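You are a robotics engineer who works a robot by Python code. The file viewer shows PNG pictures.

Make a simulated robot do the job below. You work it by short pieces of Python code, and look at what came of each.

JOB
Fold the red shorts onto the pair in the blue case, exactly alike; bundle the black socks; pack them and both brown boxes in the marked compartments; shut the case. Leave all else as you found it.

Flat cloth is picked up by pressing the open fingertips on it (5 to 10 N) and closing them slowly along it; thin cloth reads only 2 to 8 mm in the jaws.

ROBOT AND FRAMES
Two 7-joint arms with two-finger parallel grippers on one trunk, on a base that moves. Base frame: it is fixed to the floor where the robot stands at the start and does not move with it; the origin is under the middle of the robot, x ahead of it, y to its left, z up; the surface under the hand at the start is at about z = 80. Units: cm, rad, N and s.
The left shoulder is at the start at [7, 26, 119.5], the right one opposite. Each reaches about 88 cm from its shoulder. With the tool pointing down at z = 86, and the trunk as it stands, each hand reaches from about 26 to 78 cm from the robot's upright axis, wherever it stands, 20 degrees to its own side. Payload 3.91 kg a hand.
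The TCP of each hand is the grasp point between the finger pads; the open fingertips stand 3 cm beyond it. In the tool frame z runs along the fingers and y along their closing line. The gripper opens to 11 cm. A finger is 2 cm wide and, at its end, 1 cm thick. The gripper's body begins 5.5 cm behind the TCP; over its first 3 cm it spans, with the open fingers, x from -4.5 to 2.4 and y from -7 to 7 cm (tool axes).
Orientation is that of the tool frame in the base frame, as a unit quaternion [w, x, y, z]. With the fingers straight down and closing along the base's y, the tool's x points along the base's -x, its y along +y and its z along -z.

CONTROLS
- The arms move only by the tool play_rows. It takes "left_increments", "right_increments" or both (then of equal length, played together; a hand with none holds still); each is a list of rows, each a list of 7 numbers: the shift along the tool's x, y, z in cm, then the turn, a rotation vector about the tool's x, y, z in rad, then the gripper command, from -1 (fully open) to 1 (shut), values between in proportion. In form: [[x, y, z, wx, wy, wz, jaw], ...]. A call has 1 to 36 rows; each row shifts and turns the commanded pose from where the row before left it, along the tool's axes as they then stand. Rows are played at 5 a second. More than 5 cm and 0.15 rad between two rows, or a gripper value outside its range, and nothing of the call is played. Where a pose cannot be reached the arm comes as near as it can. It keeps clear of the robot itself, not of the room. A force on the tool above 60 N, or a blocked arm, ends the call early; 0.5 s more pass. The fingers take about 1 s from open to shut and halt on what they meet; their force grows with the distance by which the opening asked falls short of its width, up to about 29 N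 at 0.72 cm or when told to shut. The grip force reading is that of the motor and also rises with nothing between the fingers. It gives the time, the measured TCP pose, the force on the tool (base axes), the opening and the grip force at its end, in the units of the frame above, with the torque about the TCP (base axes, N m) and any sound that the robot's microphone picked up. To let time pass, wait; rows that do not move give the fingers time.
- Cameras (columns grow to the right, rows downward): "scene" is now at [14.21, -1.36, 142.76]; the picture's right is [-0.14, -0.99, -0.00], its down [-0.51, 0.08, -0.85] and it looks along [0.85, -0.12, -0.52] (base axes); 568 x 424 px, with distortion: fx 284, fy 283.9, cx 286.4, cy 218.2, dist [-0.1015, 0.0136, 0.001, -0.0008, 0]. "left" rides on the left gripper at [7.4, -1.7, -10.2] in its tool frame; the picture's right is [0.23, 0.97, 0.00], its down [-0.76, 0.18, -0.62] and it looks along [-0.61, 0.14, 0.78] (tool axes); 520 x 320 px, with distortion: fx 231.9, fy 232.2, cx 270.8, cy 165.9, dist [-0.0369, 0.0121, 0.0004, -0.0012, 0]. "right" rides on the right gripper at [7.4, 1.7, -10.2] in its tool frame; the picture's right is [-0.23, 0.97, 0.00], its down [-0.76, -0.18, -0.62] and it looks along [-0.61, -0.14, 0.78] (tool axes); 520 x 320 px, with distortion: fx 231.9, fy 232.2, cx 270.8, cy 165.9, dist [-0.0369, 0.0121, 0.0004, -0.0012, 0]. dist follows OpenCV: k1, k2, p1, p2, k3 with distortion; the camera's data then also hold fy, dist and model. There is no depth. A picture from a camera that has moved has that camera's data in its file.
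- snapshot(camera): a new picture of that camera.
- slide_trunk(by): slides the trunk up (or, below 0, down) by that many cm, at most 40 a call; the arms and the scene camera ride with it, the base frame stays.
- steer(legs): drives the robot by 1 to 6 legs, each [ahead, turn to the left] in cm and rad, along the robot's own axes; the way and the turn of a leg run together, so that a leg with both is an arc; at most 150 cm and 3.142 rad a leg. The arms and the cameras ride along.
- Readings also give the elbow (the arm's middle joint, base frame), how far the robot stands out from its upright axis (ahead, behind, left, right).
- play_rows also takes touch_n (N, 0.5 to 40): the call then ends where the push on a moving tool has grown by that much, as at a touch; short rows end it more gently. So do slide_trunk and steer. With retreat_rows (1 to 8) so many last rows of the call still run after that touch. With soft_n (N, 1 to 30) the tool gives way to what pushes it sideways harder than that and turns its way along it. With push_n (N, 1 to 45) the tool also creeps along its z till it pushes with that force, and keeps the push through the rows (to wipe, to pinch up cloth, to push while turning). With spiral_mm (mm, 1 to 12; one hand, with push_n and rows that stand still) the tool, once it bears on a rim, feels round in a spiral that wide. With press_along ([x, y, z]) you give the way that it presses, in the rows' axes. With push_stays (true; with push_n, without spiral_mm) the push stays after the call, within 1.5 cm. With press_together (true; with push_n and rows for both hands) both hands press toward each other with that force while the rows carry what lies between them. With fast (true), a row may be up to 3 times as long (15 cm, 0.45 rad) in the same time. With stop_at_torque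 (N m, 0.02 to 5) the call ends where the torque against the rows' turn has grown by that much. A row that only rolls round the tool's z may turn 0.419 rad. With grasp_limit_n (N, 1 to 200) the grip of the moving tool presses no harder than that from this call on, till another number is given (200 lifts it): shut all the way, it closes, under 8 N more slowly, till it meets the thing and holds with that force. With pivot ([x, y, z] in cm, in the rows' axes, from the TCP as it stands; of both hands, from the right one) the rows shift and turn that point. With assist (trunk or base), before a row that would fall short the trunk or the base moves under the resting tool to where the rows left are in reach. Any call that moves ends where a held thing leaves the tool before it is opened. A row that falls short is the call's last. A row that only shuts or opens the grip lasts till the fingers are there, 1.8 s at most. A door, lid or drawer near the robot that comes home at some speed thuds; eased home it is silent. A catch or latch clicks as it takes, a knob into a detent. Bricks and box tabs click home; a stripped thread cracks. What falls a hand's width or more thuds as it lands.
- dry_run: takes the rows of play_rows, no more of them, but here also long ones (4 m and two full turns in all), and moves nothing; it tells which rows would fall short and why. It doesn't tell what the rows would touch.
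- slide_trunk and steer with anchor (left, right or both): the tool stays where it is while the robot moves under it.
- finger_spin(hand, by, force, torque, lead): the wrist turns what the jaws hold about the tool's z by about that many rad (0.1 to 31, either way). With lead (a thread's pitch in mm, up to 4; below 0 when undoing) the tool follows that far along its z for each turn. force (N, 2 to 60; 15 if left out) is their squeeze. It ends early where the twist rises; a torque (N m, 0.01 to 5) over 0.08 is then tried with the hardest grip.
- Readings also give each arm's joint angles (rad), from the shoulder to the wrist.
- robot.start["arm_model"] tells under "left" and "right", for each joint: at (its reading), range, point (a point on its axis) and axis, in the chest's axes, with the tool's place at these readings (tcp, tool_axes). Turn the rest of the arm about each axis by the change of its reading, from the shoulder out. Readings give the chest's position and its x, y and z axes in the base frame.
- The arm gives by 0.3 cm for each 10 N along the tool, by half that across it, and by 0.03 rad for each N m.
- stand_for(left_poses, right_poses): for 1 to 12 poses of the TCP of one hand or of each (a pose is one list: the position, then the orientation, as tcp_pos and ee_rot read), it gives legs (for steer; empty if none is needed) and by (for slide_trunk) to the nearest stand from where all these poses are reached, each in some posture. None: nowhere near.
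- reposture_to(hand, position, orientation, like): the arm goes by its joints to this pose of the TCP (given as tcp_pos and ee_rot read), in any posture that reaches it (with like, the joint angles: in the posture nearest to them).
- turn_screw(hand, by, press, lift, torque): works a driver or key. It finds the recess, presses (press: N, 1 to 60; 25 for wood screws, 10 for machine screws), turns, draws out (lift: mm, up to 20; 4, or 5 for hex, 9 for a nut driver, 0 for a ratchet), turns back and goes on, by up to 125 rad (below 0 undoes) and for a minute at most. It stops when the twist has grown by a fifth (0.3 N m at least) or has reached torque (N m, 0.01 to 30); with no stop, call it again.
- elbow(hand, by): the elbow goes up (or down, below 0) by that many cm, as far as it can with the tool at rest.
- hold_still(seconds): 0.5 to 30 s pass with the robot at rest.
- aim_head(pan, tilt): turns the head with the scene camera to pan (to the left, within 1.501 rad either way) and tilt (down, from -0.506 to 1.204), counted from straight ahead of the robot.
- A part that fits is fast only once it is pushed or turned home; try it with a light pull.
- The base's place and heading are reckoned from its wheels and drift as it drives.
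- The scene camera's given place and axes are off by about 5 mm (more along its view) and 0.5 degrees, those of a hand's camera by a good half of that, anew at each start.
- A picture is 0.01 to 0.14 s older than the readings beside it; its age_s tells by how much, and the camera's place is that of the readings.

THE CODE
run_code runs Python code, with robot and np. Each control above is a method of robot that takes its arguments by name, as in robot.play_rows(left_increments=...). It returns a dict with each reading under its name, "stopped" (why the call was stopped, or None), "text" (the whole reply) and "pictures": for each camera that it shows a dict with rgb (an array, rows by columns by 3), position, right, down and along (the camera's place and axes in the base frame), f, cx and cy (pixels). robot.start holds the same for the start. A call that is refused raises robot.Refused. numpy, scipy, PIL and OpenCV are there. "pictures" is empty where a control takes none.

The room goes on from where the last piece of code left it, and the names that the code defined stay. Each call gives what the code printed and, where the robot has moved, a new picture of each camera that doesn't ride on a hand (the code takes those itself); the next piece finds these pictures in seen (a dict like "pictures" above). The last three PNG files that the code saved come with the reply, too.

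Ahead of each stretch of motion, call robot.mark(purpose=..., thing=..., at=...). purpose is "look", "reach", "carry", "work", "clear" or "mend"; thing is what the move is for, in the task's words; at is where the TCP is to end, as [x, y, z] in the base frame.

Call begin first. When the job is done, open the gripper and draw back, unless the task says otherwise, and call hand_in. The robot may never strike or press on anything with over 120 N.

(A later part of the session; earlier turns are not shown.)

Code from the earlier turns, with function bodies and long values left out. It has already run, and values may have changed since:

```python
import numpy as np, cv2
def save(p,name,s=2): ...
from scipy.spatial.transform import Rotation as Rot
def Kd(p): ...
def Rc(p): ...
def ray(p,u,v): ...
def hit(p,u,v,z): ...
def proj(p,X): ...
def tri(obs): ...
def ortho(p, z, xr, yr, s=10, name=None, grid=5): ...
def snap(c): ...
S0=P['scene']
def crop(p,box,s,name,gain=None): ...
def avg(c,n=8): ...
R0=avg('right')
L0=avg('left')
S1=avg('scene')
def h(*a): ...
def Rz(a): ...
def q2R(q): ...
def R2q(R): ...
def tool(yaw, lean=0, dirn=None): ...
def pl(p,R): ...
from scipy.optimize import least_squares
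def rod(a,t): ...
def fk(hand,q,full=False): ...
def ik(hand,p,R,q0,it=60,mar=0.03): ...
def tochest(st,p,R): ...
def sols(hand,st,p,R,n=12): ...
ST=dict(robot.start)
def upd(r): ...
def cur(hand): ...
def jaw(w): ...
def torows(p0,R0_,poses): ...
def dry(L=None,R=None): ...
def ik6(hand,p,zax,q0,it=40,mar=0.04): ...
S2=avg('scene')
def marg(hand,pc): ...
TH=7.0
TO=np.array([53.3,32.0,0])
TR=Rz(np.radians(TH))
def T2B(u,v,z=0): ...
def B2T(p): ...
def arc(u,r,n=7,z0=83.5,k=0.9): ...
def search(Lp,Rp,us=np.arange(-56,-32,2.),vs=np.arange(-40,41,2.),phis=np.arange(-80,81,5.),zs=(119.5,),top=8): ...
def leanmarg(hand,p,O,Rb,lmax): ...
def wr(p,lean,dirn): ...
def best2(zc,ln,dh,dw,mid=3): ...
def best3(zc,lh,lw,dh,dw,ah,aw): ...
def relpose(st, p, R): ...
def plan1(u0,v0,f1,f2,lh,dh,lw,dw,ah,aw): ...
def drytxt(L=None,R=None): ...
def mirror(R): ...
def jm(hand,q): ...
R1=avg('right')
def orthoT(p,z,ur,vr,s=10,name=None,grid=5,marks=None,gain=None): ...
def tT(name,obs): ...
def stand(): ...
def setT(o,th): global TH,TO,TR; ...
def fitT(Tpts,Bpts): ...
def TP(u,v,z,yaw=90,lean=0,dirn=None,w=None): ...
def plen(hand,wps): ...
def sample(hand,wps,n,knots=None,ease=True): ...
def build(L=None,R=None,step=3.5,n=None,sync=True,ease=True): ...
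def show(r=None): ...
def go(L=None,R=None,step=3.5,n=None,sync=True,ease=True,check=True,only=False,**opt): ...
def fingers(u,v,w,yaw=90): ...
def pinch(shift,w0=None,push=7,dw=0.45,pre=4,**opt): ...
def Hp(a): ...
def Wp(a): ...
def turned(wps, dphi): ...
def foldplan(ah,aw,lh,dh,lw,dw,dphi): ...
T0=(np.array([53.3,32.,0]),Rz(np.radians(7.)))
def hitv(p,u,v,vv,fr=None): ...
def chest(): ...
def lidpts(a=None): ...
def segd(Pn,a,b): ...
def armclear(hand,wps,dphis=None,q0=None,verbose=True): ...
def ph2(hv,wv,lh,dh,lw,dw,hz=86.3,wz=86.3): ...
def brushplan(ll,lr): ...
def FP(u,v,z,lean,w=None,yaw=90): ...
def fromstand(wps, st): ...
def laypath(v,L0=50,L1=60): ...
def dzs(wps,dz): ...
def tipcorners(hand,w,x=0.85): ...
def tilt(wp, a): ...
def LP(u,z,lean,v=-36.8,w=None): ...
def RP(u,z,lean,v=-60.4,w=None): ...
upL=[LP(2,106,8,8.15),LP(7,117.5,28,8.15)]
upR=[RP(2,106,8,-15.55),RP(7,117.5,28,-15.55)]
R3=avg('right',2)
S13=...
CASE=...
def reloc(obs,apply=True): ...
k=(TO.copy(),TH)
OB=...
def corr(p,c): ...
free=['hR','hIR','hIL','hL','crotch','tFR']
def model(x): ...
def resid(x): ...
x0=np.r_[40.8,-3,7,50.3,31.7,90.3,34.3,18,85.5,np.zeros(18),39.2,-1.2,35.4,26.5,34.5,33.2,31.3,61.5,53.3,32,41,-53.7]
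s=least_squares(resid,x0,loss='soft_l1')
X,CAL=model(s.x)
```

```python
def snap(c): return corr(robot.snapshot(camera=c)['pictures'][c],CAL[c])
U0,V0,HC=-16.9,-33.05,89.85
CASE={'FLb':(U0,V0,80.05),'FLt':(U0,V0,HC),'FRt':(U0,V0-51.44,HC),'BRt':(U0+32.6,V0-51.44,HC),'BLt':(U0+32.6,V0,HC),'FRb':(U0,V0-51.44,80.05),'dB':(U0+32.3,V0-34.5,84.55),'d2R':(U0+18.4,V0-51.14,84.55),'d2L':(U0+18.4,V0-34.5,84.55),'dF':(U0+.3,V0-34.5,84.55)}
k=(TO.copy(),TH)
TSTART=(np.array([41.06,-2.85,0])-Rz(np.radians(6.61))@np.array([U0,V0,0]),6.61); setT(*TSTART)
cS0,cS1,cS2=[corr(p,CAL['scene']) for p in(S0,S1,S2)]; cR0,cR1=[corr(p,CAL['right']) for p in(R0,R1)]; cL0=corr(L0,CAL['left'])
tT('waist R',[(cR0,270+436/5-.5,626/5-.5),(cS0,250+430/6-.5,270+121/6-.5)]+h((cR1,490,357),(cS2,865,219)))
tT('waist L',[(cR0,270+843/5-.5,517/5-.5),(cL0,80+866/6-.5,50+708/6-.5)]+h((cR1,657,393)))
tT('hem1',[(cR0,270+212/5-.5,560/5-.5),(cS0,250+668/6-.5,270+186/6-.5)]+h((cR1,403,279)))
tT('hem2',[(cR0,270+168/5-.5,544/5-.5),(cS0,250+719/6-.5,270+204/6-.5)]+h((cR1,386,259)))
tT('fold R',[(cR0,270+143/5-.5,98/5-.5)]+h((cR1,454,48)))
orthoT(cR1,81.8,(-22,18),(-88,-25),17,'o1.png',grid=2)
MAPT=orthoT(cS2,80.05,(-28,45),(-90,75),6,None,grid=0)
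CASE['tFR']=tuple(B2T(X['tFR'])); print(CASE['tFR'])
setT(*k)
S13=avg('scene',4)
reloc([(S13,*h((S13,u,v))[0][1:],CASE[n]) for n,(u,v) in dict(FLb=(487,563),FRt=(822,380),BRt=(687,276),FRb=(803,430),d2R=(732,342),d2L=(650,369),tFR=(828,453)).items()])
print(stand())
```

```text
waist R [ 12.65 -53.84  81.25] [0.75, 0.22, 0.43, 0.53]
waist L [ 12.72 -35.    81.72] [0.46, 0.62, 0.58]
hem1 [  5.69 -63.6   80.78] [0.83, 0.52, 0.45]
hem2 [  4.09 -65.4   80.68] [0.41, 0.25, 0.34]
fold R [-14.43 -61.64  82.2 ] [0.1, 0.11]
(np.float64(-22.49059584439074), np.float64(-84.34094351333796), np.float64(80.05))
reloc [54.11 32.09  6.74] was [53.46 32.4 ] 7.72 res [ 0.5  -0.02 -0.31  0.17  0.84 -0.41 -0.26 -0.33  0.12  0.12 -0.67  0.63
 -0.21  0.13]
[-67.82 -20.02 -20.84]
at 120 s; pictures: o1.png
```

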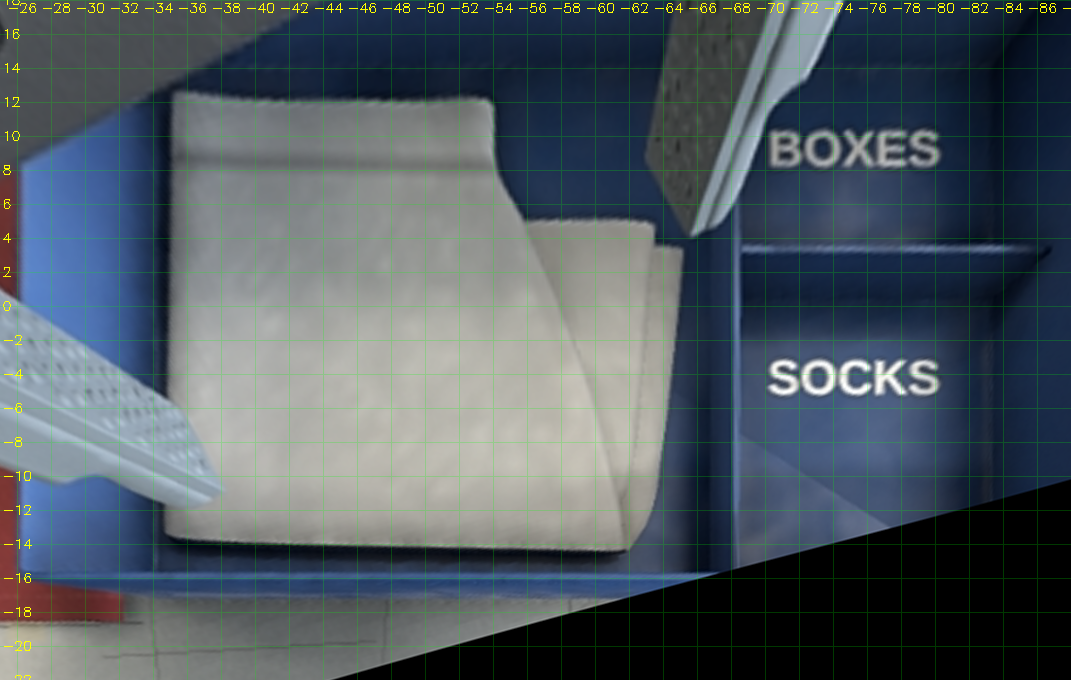

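```python
VL,VR=-37.3,-61.0
pl0=B2T(cur('left')[0]+3*cur('left')[1][:,2]); pr0=B2T(cur('right')[0]+3*cur('right')[1][:,2]); print(pl0,pr0,np.linalg.norm(pl0-pr0))
def rotT(wp,c,a):
    p,R,w=wp; Rr=Rz(np.radians(a)); c=T2B(*c); return (c+Rr@(p-c),Rr@R,w)
def both(u,z,lean,vc=None,yaw=0,w=None):
    vc=(VL+VR)/2 if vc is None else vc; d=vc-(VL+VR)/2
    return rotT(LP(u,z,lean,VL+d,w),(u,vc),yaw),rotT(RP(u,z,lean,VR+d,w),(u,vc),yaw)
def pair(seq): 
    x=[both(*a) for a in seq]; return [a for a,b in x],[b for a,b in x]
L,R=pair([(-12,118,34,-38,-14),(-1,117.5,41,-47,-4),(8,114,46)])
L2_,R2_=pair([(9.5,107,47),(7.5,100.5,50),(3.5,99.3,53),(-2.5,94.5,57),(-8.5,89.5,60)])
print(drytxt([x[:2] for x in L+L2_],[x[:2] for x in R+R2_]))
robot.mark(purpose='carry',thing='red shorts',at=list(L[-1][0]))
r=go(L=L,R=R,step=2.0)
r=upd(robot.hold_still(seconds=0.6))
R3=avg('right',3); L2=avg('left',3); S12=avg('scene',4); save(R3,'r.png'); save(L2,'l.png'); crop(S12,(160,60,440,300),4,'s.png')
```

```text
[-15.12 -15.92 117.52] [-24.99 -37.42 116.81] 23.664578544771302
every row is in reach
>> ["left joints allow a turn about the tool's z of: [1.571, -4.887]", "right joints allow a turn about the tool's z of: [3.142, -3.84]"]
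left T [  5.75 -37.27 116.07] zax [ 0.72 -0.   -0.69] w 0.35 grip 29.0 F [0.1, -0.4, -1.5]
right T [  5.87 -61.43 115.38] zax [ 0.71  0.14 -0.7 ] w 0.3 grip 28.9 F [-0.3, 0.3, -1.2]
t 125.5 stopped None stand [-67.82 -20.02 -20.84] chest z 119.61 {}
at 127 s; pictures: scene, r.png, l.png, s.png
```

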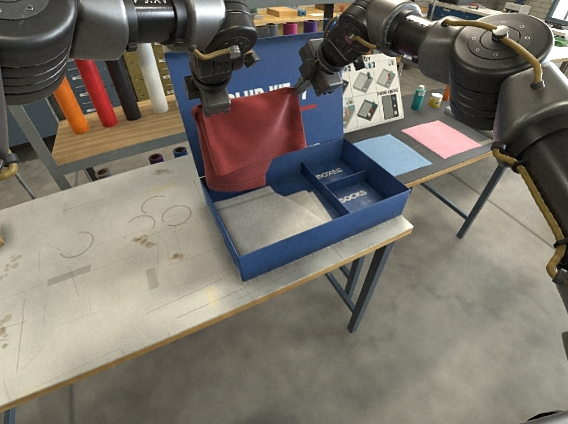

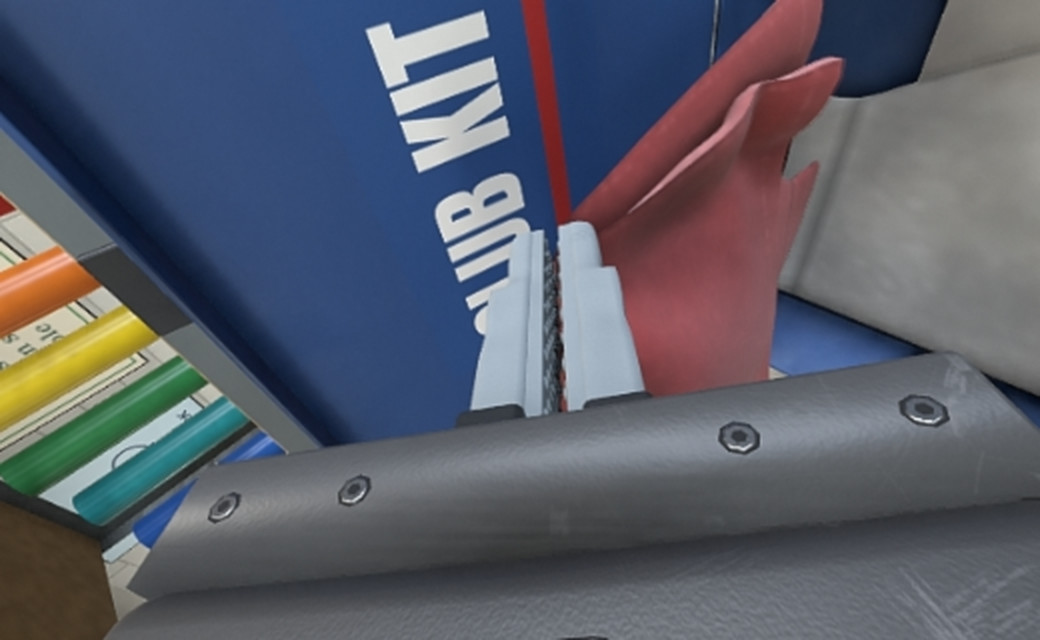

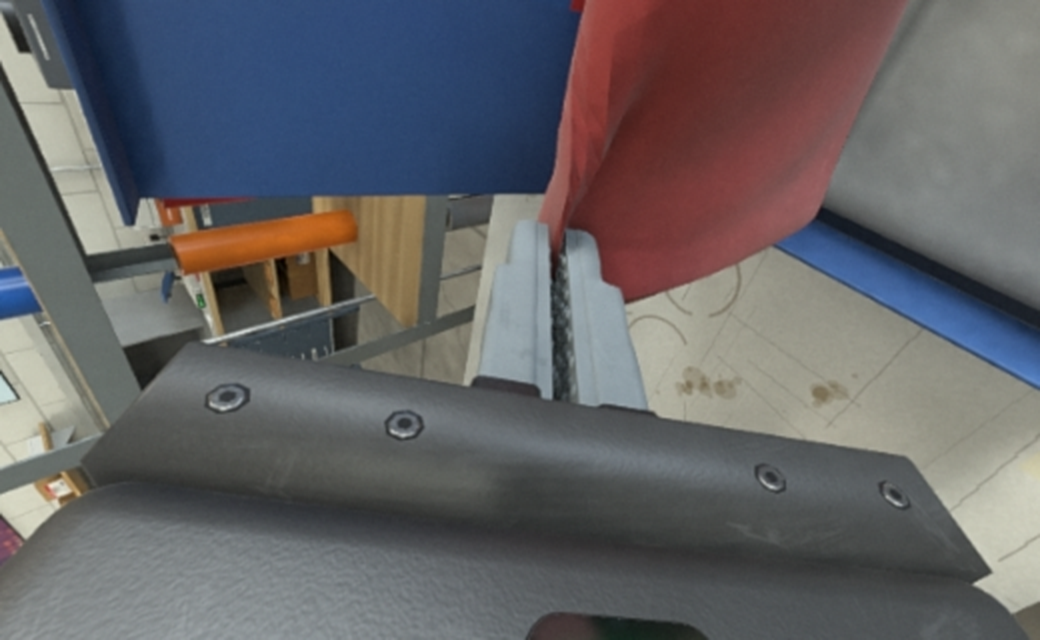

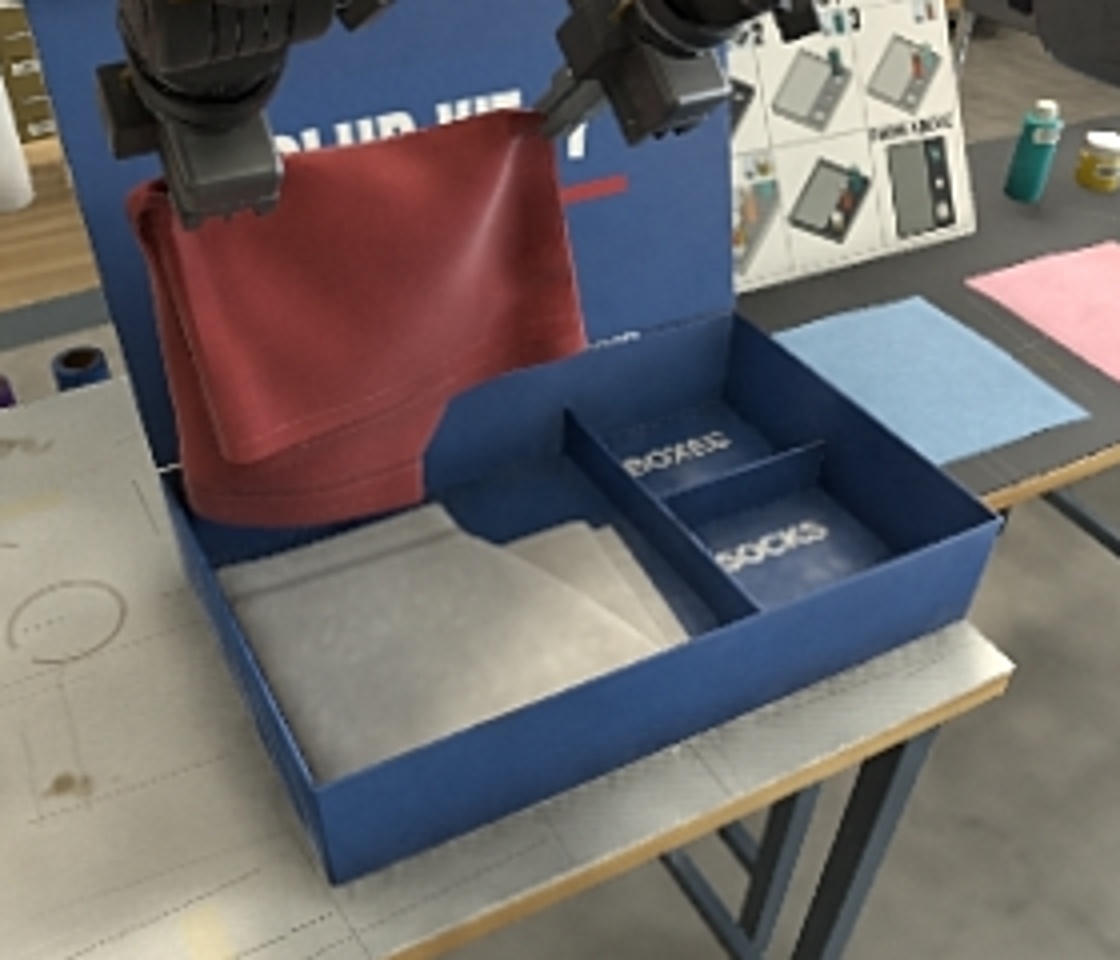

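```python
def sc(p,box,s,u,v): return (p,box[0]+u/s-.5,box[1]+v/s-.5)
B=(160,60)
tT('waist R',[sc(S12,B,4,423,497)]+h((R3,817,162)))
tT('hem R top',[sc(S12,B,4,575,347)]+h((R3,842,62)))
tT('hem R inner',[sc(S12,B,4,587,348)]+h((R3,820,5)))
tT('hem L',[sc(S12,B,4,232,463)]+h((L2,815,220)))
def hitu(p,u,v,uu):
    o=B2T(p['position']); w=TR.T@ray(p,u,v); return o+w*(uu-o[0])/w[0]
for uu in(9,12,15): print(uu,'waist L',hitu(*sc(S12,B,4,190,512),uu),'top L',hitu(*sc(S12,B,4,128,205),uu),'waist mid',hitu(*sc(S12,B,4,310,525),uu))
crop(avg('scene',10),(180,90,320,210),8,'s.png',(10,170))
```

```text
waist R [  9.36 -50.96  85.38] [0.18, 0.49]
hem R top [  5.89 -61.94  97.58] [0.17, 0.68]
hem R inner [  7.59 -63.74  96.22] [0.93, 4.2]
hem L [  4.98 -36.8   96.41] [2.43, 6.44]
9 waist L [  9.   -33.34  90.88] top L [  9.  -34.1 113.1] waist mid [  9.   -41.63  86.47]
12 waist L [ 12.   -33.71  88.57] top L [ 12.   -34.49 111.83] waist mid [ 12.   -42.38  83.96]
15 waist L [ 15.   -34.07  86.26] top L [ 15.   -34.89 110.55] waist mid [ 15.   -43.13  81.44]
at 127 s; pictures: s.png
```

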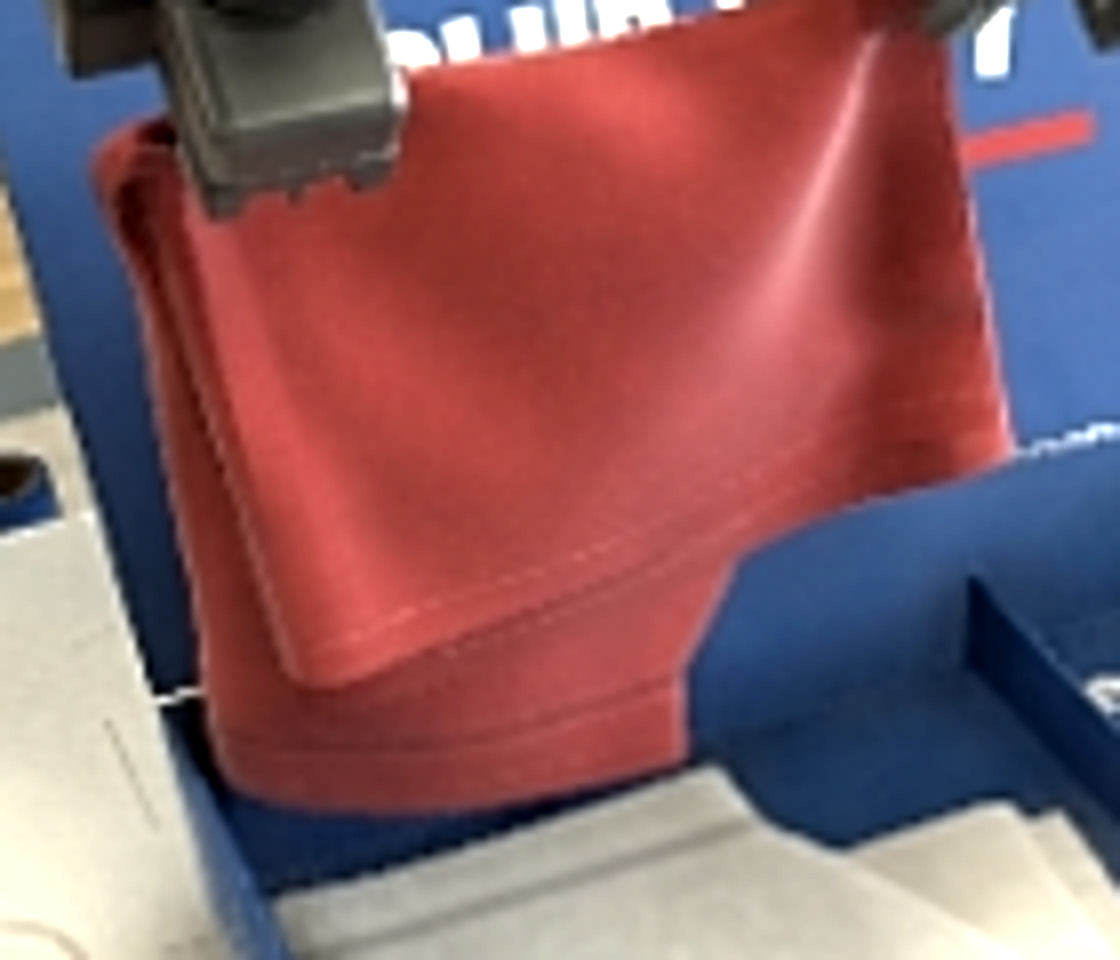

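```python
VL,VR=-38.5,-62.2
L,R=pair([(11.5,112.5,46),(12,110,46),(10,107,47),(8.3,103.5,48)])
robot.mark(purpose='work',thing='red shorts',at=list(L[-1][0]))
r=go(L=L,R=R,step=0.9)
R3=avg('right',3); L2=avg('left',3); S12=avg('scene',8); save(R3,'r.png'); save(L2,'l.png'); crop(S12,(180,110,340,250),7,'s.png',(10,190))
```

```text
Traceback (most recent call last):
  File "code64", line 5, in <module>
    r=go(L=L,R=R,step=0.9)
  File "code23", line 62, in go
    if 'short' in t: raise RuntimeError(t)
                     ^^^^^^^^^^^^^^^^^^^^^
RuntimeError: right hand would fall short: row 6 (row 6: joint 3 at its end (1 is at the shoulder); short by 1.0 cm and 0.0 rad; another posture of the arm reaches the last pose; with assist the robot looks for a place from which the rows are in reach)
at 127 s; pictures: scene
```

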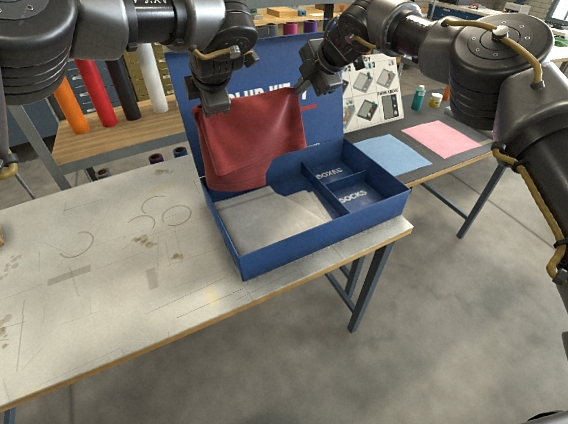

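```python
def RP(u,z,lean,v=-60.4,w=None):
    R0_=tool(92,4,92); R=Rot.from_rotvec(np.array([0,-1.,0])*np.radians(lean)).as_matrix()@R0_
    p=np.array([u,v,z-0.4])-3*R[:,2]; return (T2B(*p),TR@R,w)
L,R=pair([(10.8,112,54),(11.3,109.7,56),(9.6,106.8,56),(8.0,103.3,56)])
go(L=L,R=R,step=0.9,only=True)
r=go(L=L,R=R,step=0.9)
R3=avg('right',3); L2=avg('left',3); S12=avg('scene',8); save(R3,'r.png'); save(L2,'l.png'); crop(S12,(180,110,340,250),7,'s.png',(10,190))
```

```text
17 rows: every row is in reach
>> ["left joints allow a turn about the tool's z of: [1.745, -6.283]", "right joints allow a turn about the tool's z of: [5.411, -3.84]"]
left T [  5.47 -38.58 104.97] zax [ 0.83 -0.   -0.56] w 0.35 grip 29.0 F [-0.1, -0.3, -0.8]
right T [  5.39 -62.37 104.74] zax [ 0.82  0.07 -0.56] w 0.3 grip 28.7 F [-0.4, 0.5, -1.4]
t 131.2 stopped None stand [-67.82 -20.02 -20.84] chest z 119.63 {}
at 132 s; pictures: scene, r.png, l.png, s.png
```

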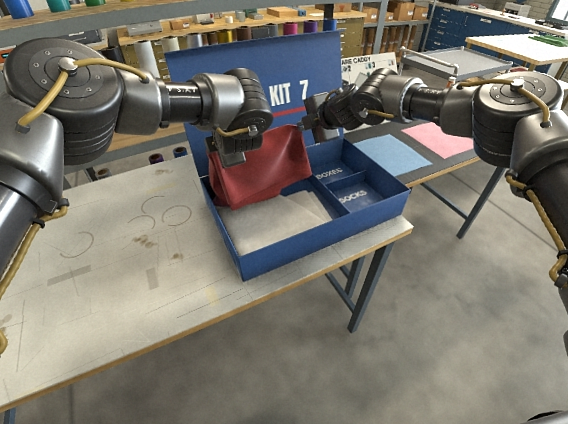

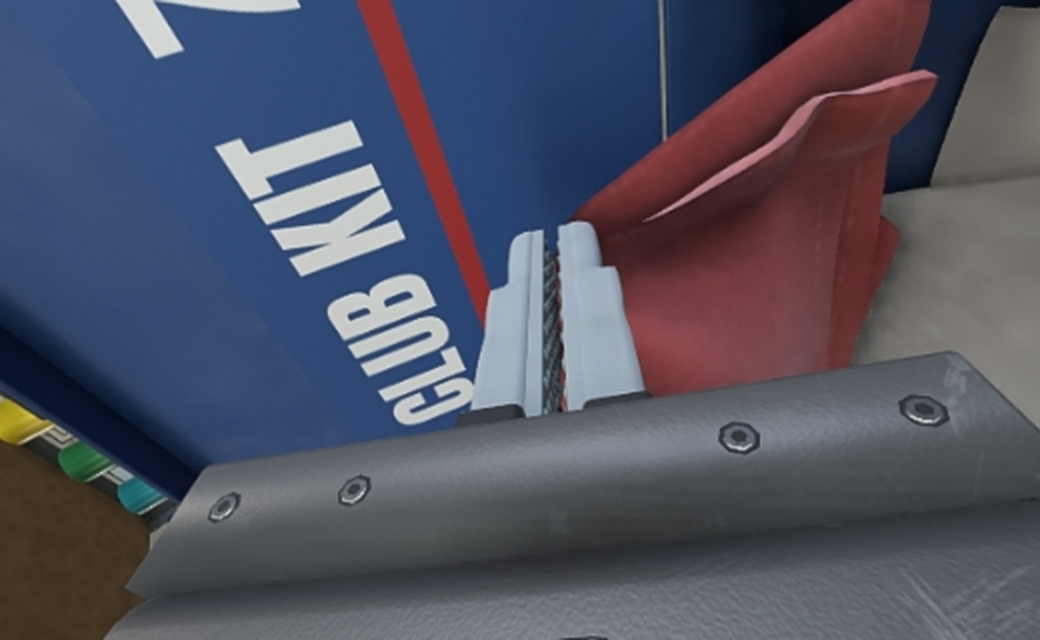

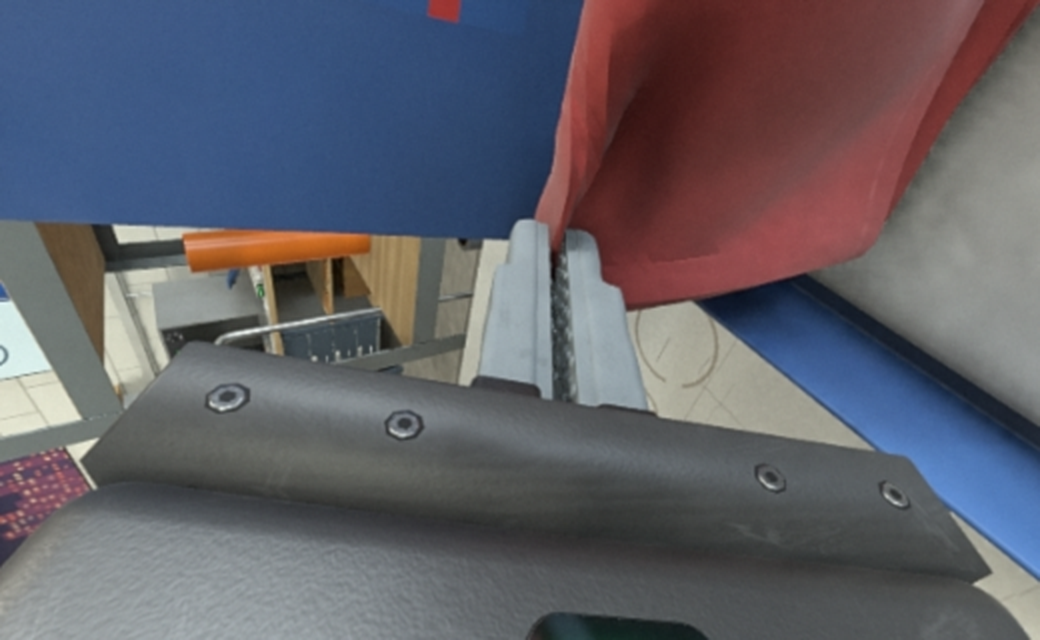

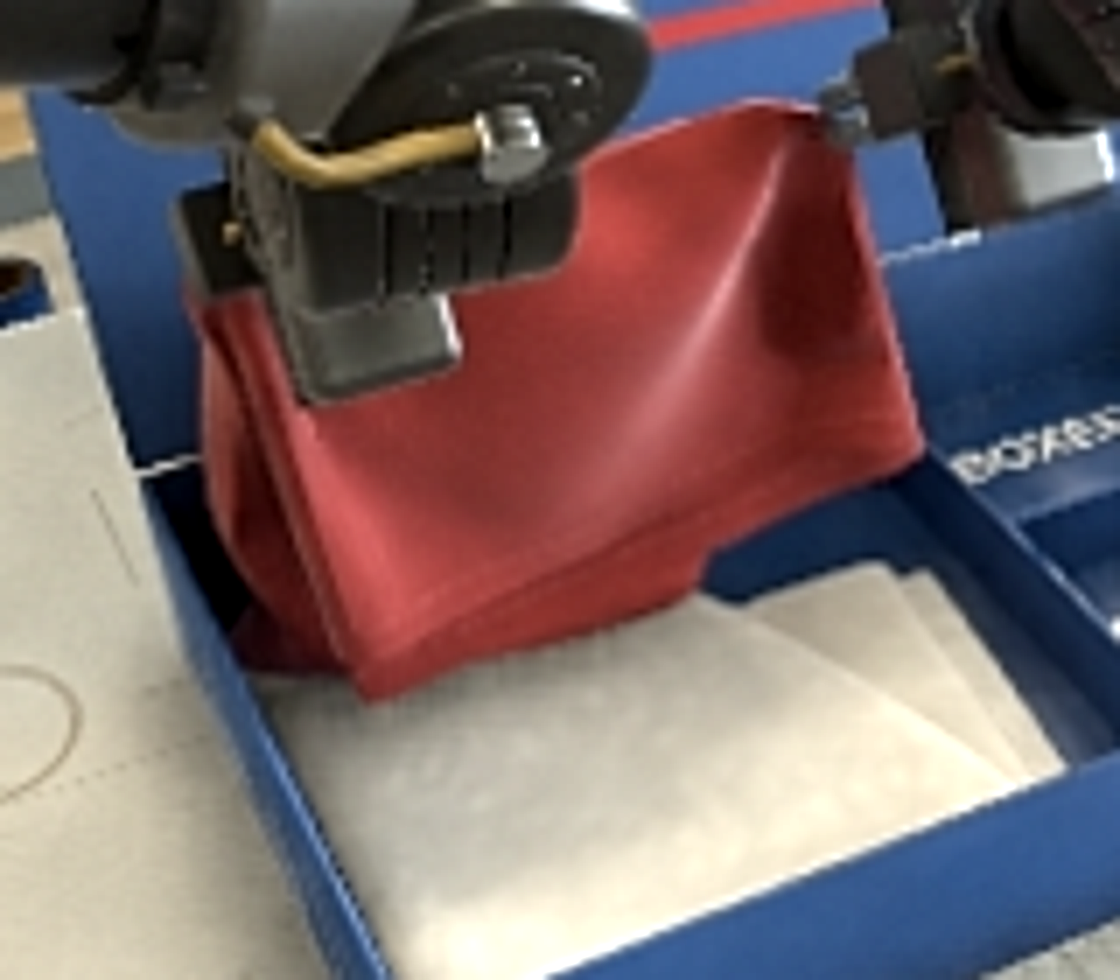

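```python
B=(180,110)
tT('hem L',[sc(S12,B,7,372,700)]+h((L2,862,256)))
tT('hem R',[sc(S12,B,7,915,460)]+h((R3,936,76)))
tT('bow R',[sc(S12,B,7,700,585)]+h((R3,899,235)))
print('waistband L',B2T(hit(*sc(S12,B,7,232,645),81.2)),B2T(hit(*sc(S12,B,7,245,672),81.7)),'bow mid',B2T(hit(*sc(S12,B,7,520,648),82.2)))
print('model waist corner R',B2T(hit(*sc(S12,B,7,703,592),81.5)))
```

```text
hem L [  5.   -38.21  83.8 ] [0.92, 2.85]
hem R [  4.22 -63.49  88.17] [1.35, 8.28]
bow R [  5.53 -53.91  83.42] [0.05, 0.12]
waistband L [ 13.86 -34.54  81.2 ] [ 11.29 -34.47  81.7 ] bow mid [  6.62 -45.65  82.2 ]
model waist corner R [  7.06 -54.77  81.5 ]
at 132 s; pictures: none, as the robot has not moved
```

```python
L,R=pair([(7.2,101.3,57),(5,99.6,58),(3,97.3,59),(-1.2,96,60)])
r=go(L=L,R=R,step=0.8)
R3=avg('right',3); L2=avg('left',3); S12=avg('scene',8); save(R3,'r.png'); save(L2,'l.png'); crop(S12,(190,130,350,270),7,'s.png',(10,190))
```

```text
>> ["left joints allow a turn about the tool's z of: [2.094, -4.014]", "right joints allow a turn about the tool's z of: [4.712, -3.665]"]
left T [ -3.78 -38.53  97.55] zax [ 0.86  0.01 -0.5 ] w 0.35 grip 29.1 F [0.2, -0.6, -1.2]
right T [ -3.74 -62.39  97.04] zax [ 0.86  0.07 -0.5 ] w 0.3 grip 29.0 F [-0.3, 0.5, -1.1]
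t 135.3 stopped None stand [-67.82 -20.02 -20.84] chest z 119.66 {}
at 135 s; pictures: scene, r.png, l.png, s.png
```

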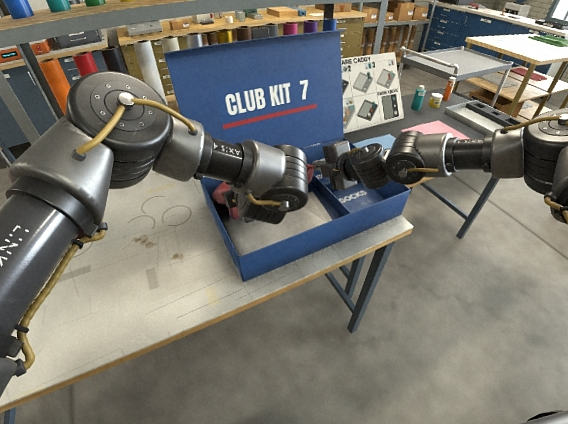

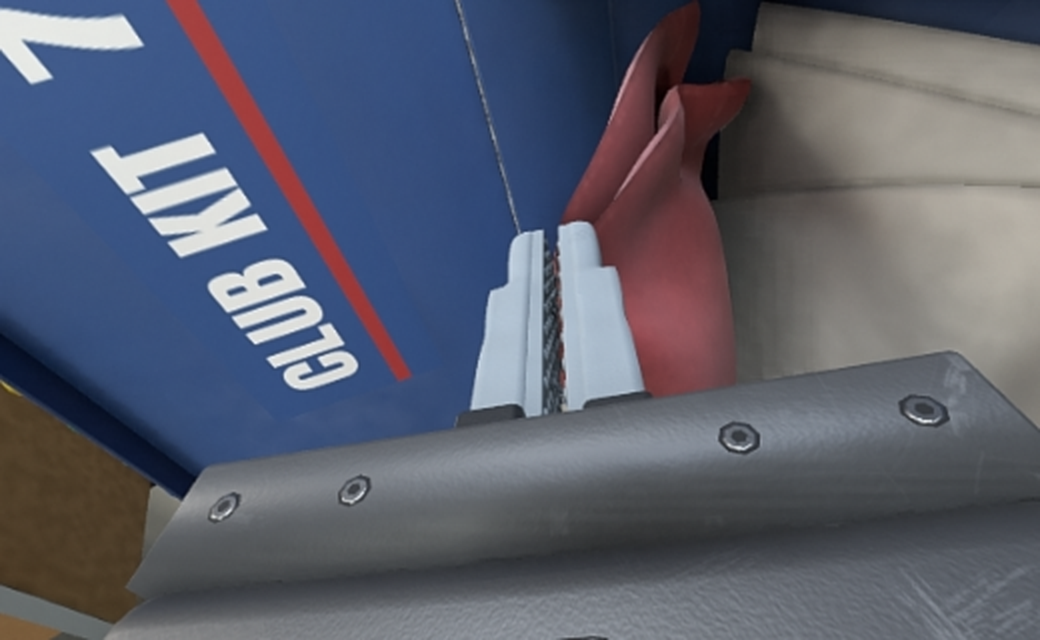

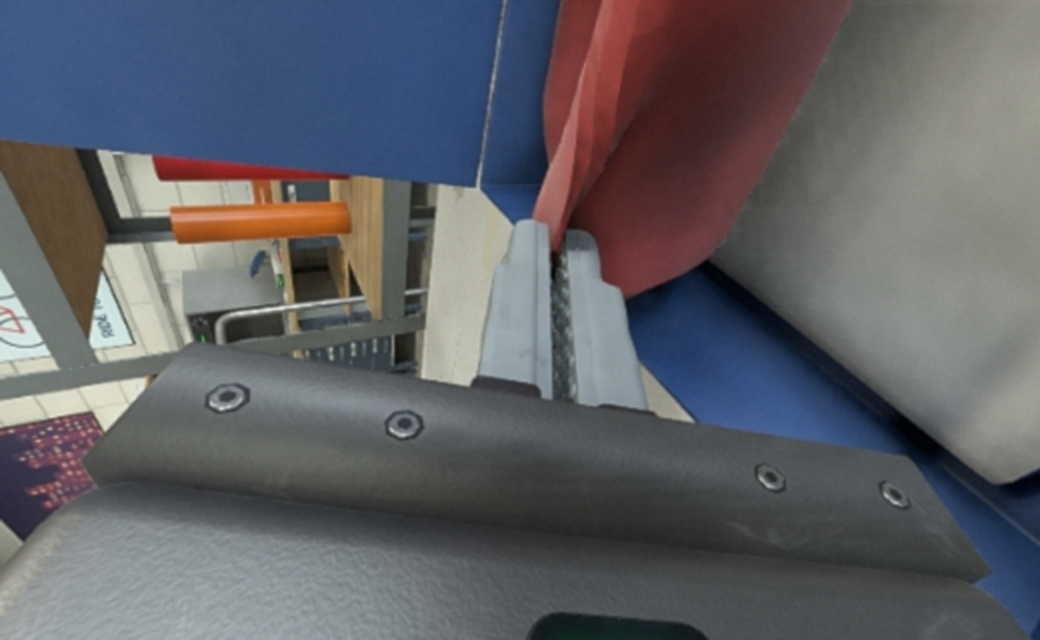

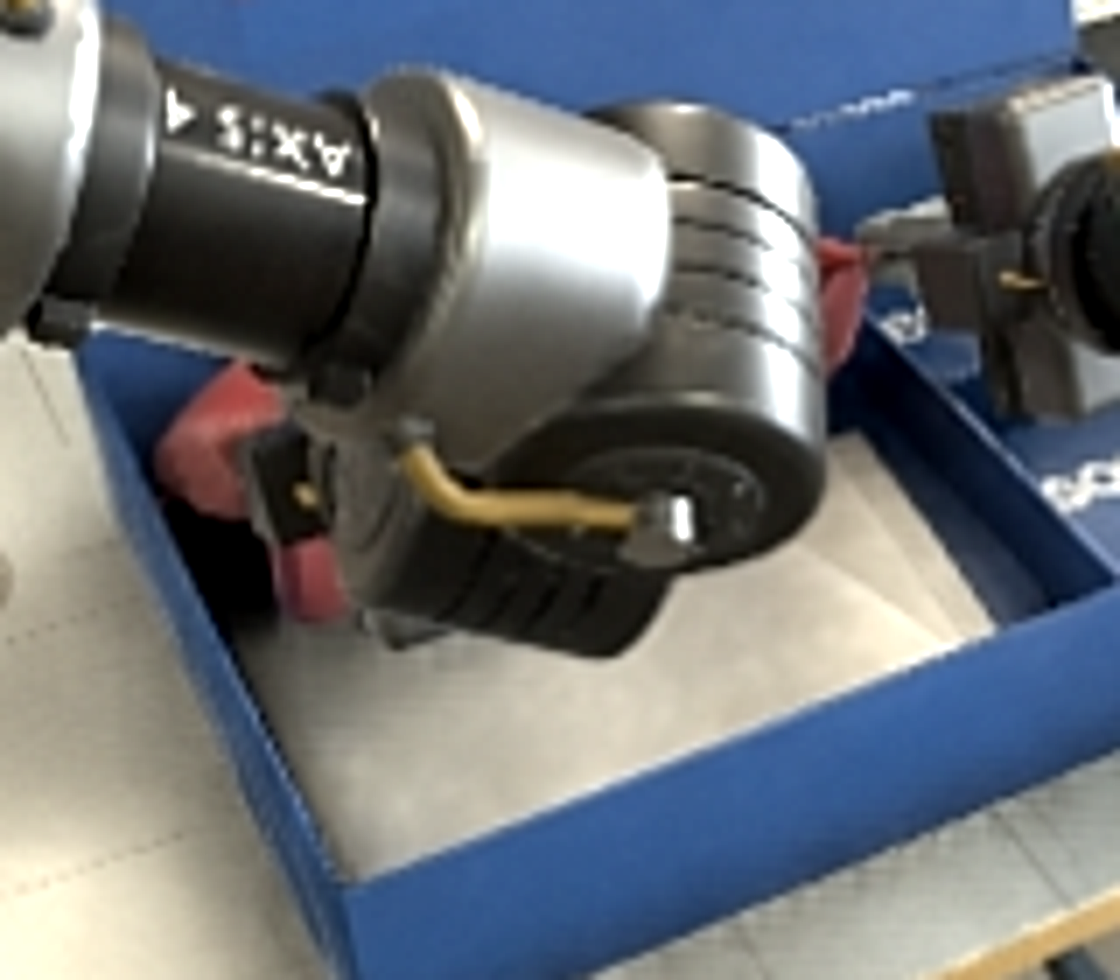

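```python
L,R=pair([(-6,93.7,61),(-10.5,90.9,62)])
go(L=L,R=R,step=0.9,only=True)
r=go(L=L,R=R,step=0.9)
R3=avg('right',3); L2=avg('left',3); S12=avg('scene',8); save(R3,'r.png'); save(L2,'l.png'); crop(S12,(190,150,350,290),7,'s.png',(10,190))
```

```text
12 rows: left hand would fall short: row 9, 10, 11 (row 9: joint 2, 5 at its end (1 is at the shoulder); short by 1.0 cm and 0.0 rad; another posture of the arm reaches the last pose; with assist the robot looks for a place from which the rows are in reach)
Traceback (most recent call last):
  File "code68", line 4, in <module>
    r=go(L=L,R=R,step=0.9)
  File "code23", line 62, in go
    if 'short' in t: raise RuntimeError(t)
                     ^^^^^^^^^^^^^^^^^^^^^
RuntimeError: left hand would fall short: row 9, 10, 11 (row 9: joint 2, 5 at its end (1 is at the shoulder); short by 1.0 cm and 0.0 rad; another posture of the arm reaches the last pose; with assist the robot looks for a place from which the rows are in reach)
at 135 s; pictures: scene
```

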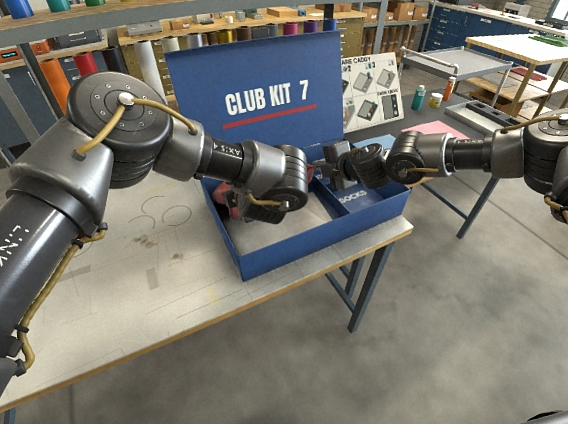

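```python
def LP2(u,z,lean,side,v=None,w=None):
    v=VL if v is None else v
    R=Rot.from_rotvec(np.array([0,-1.,0])*np.radians(lean)).as_matrix()@tool(90,side,270)
    p=np.array([u,v,z])-3*R[:,2]; return (T2B(*p),TR@R,w)
R=[RP(-6,93.7,60,VR),RP(-10.5,90.9,60,VR)]
for side in(5,9,13):
    L=[LP2(-6,93.7,59,side/2),LP2(-10.5,90.9,58,side)]
    t=drytxt([x[:2] for x in L+[LP2(-12,90.5,58,side)]],[x[:2] for x in R+R[-1:]]); print(side,t[:120])
    if 'short' not in t: break
r=go(L=L,R=R,step=0.9)
R3=avg('right',3); L2=avg('left',3); S12=avg('scene',8); save(R3,'r.png'); save(L2,'l.png'); crop(S12,(190,150,350,290),7,'s.png',(10,190))
```

```text
5 left hand would fall short: row 3 (row 3: joint 2, 5 at its end (1 is at the shoulder); short by 0.4 cm and 0.0 rad; ano
9 every row is in reach
>> ["left joints allow a turn about the tool's z of: [2.443, -3.491]", "right joints allow a turn about the tool's z of: [3.142, -3.316]"]
left T [-13.02 -38.14  92.47] zax [ 0.84 -0.15 -0.52] w 0.35 grip 29.2 F [0.2, -0.3, -0.7]
right T [-13.11 -62.45  92.02] zax [ 0.86  0.07 -0.5 ] w 0.3 grip 28.8 F [-0.3, 0.4, -1.1]
t 138.3 stopped None stand [-67.82 -20.02 -20.84] chest z 119.74 {}
at 138 s; pictures: scene, r.png, l.png, s.png
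```

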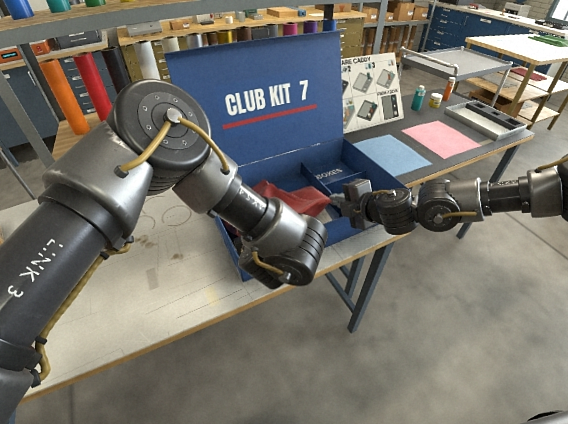

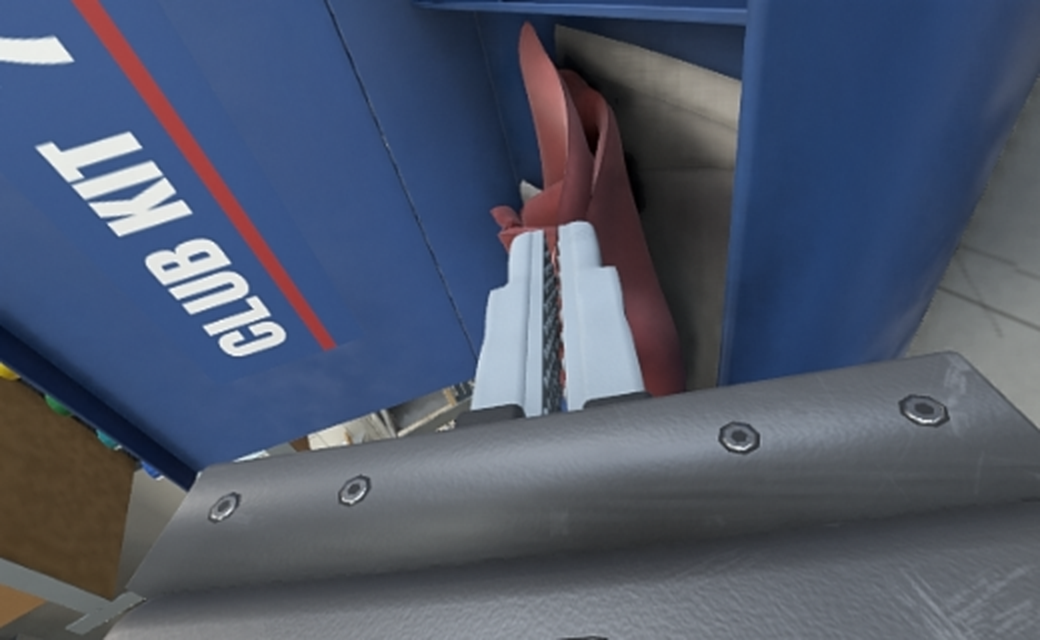

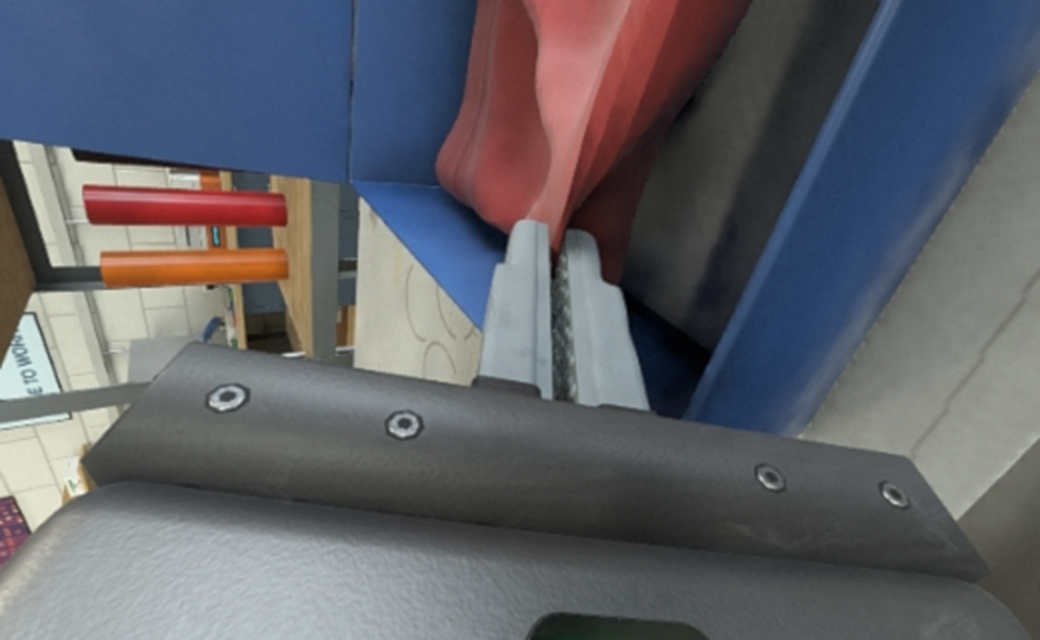

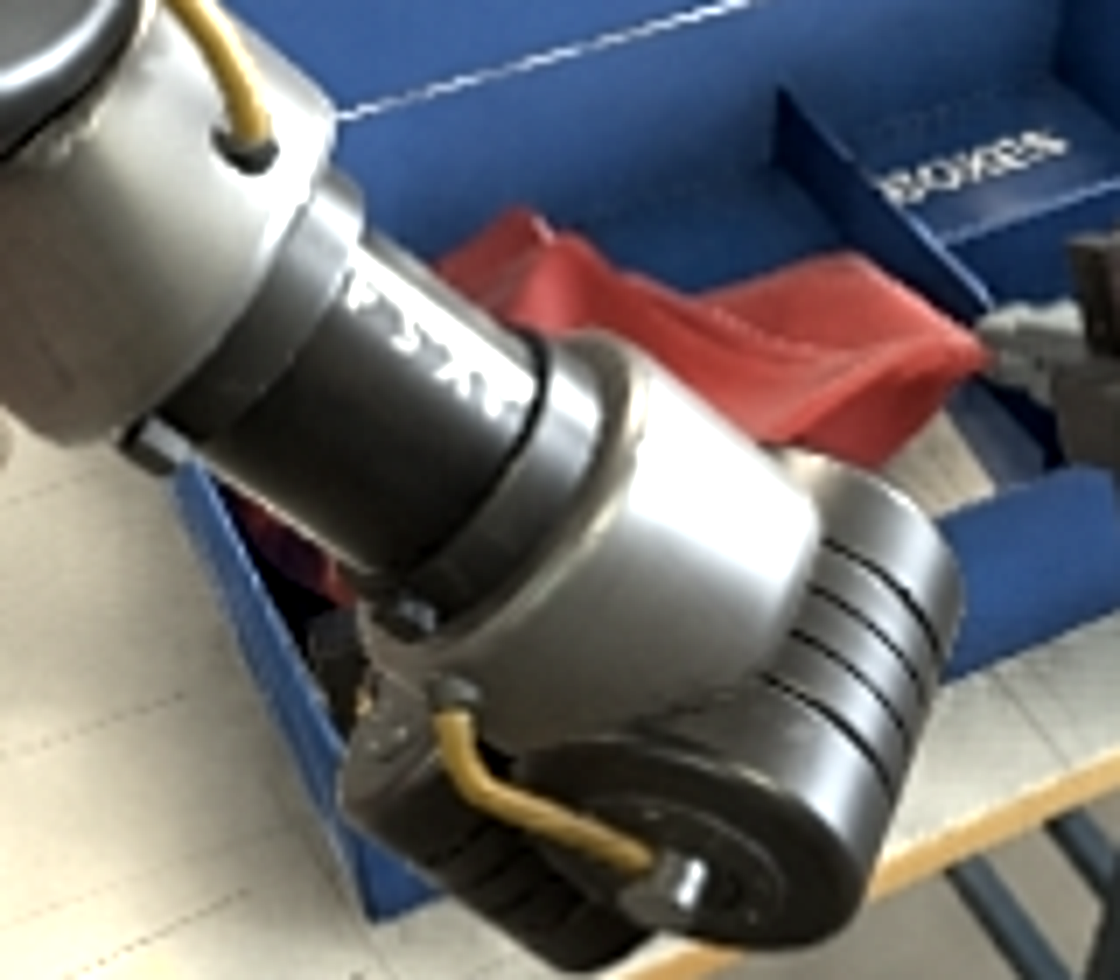

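```python
B=(190,150)
tT('waist R',[sc(S12,B,7,525,208)]+h((R3,497,207)))
tT('hem R',[sc(S12,B,7,855,253)]+h((R3,527,22)))
for z in(82,83,84): print(z,'waist L',B2T(hit(L2,437/2,170/2,z)),'bow L',B2T(hit(L2,690/2,100/2,z)),'bow R',B2T(hit(R3,638/2,210/2,z)))
print('model waist R from R3',B2T(hit(R3,521/2,180/2,81.3)),'hem',B2T(hit(R3,556/2,24/2,80.7)))
crop(R3,(220,0,380,160),6,'r.png',(10,190))
```

```text
waist R [ 13.48 -52.38  83.83] [0.41, 0.78]
hem R [  5.86 -65.8   81.67] [0.37, 1.09]
82 waist L [ 18.46 -33.89  82.  ] bow L [ -6.61 -44.13  82.  ] bow R [ -3.71 -57.5   82.  ]
83 waist L [ 16.24 -34.43  83.  ] bow L [ -7.44 -44.1   83.  ] bow R [ -5.02 -58.42  83.  ]
84 waist L [ 14.03 -34.97  84.  ] bow L [ -8.27 -44.08  84.  ] bow R [ -6.33 -59.35  84.  ]
model waist R from R3 [ 12.6  -54.01  81.3 ] hem [  4.11 -65.47  80.7 ]
at 138 s; pictures: r.png
```

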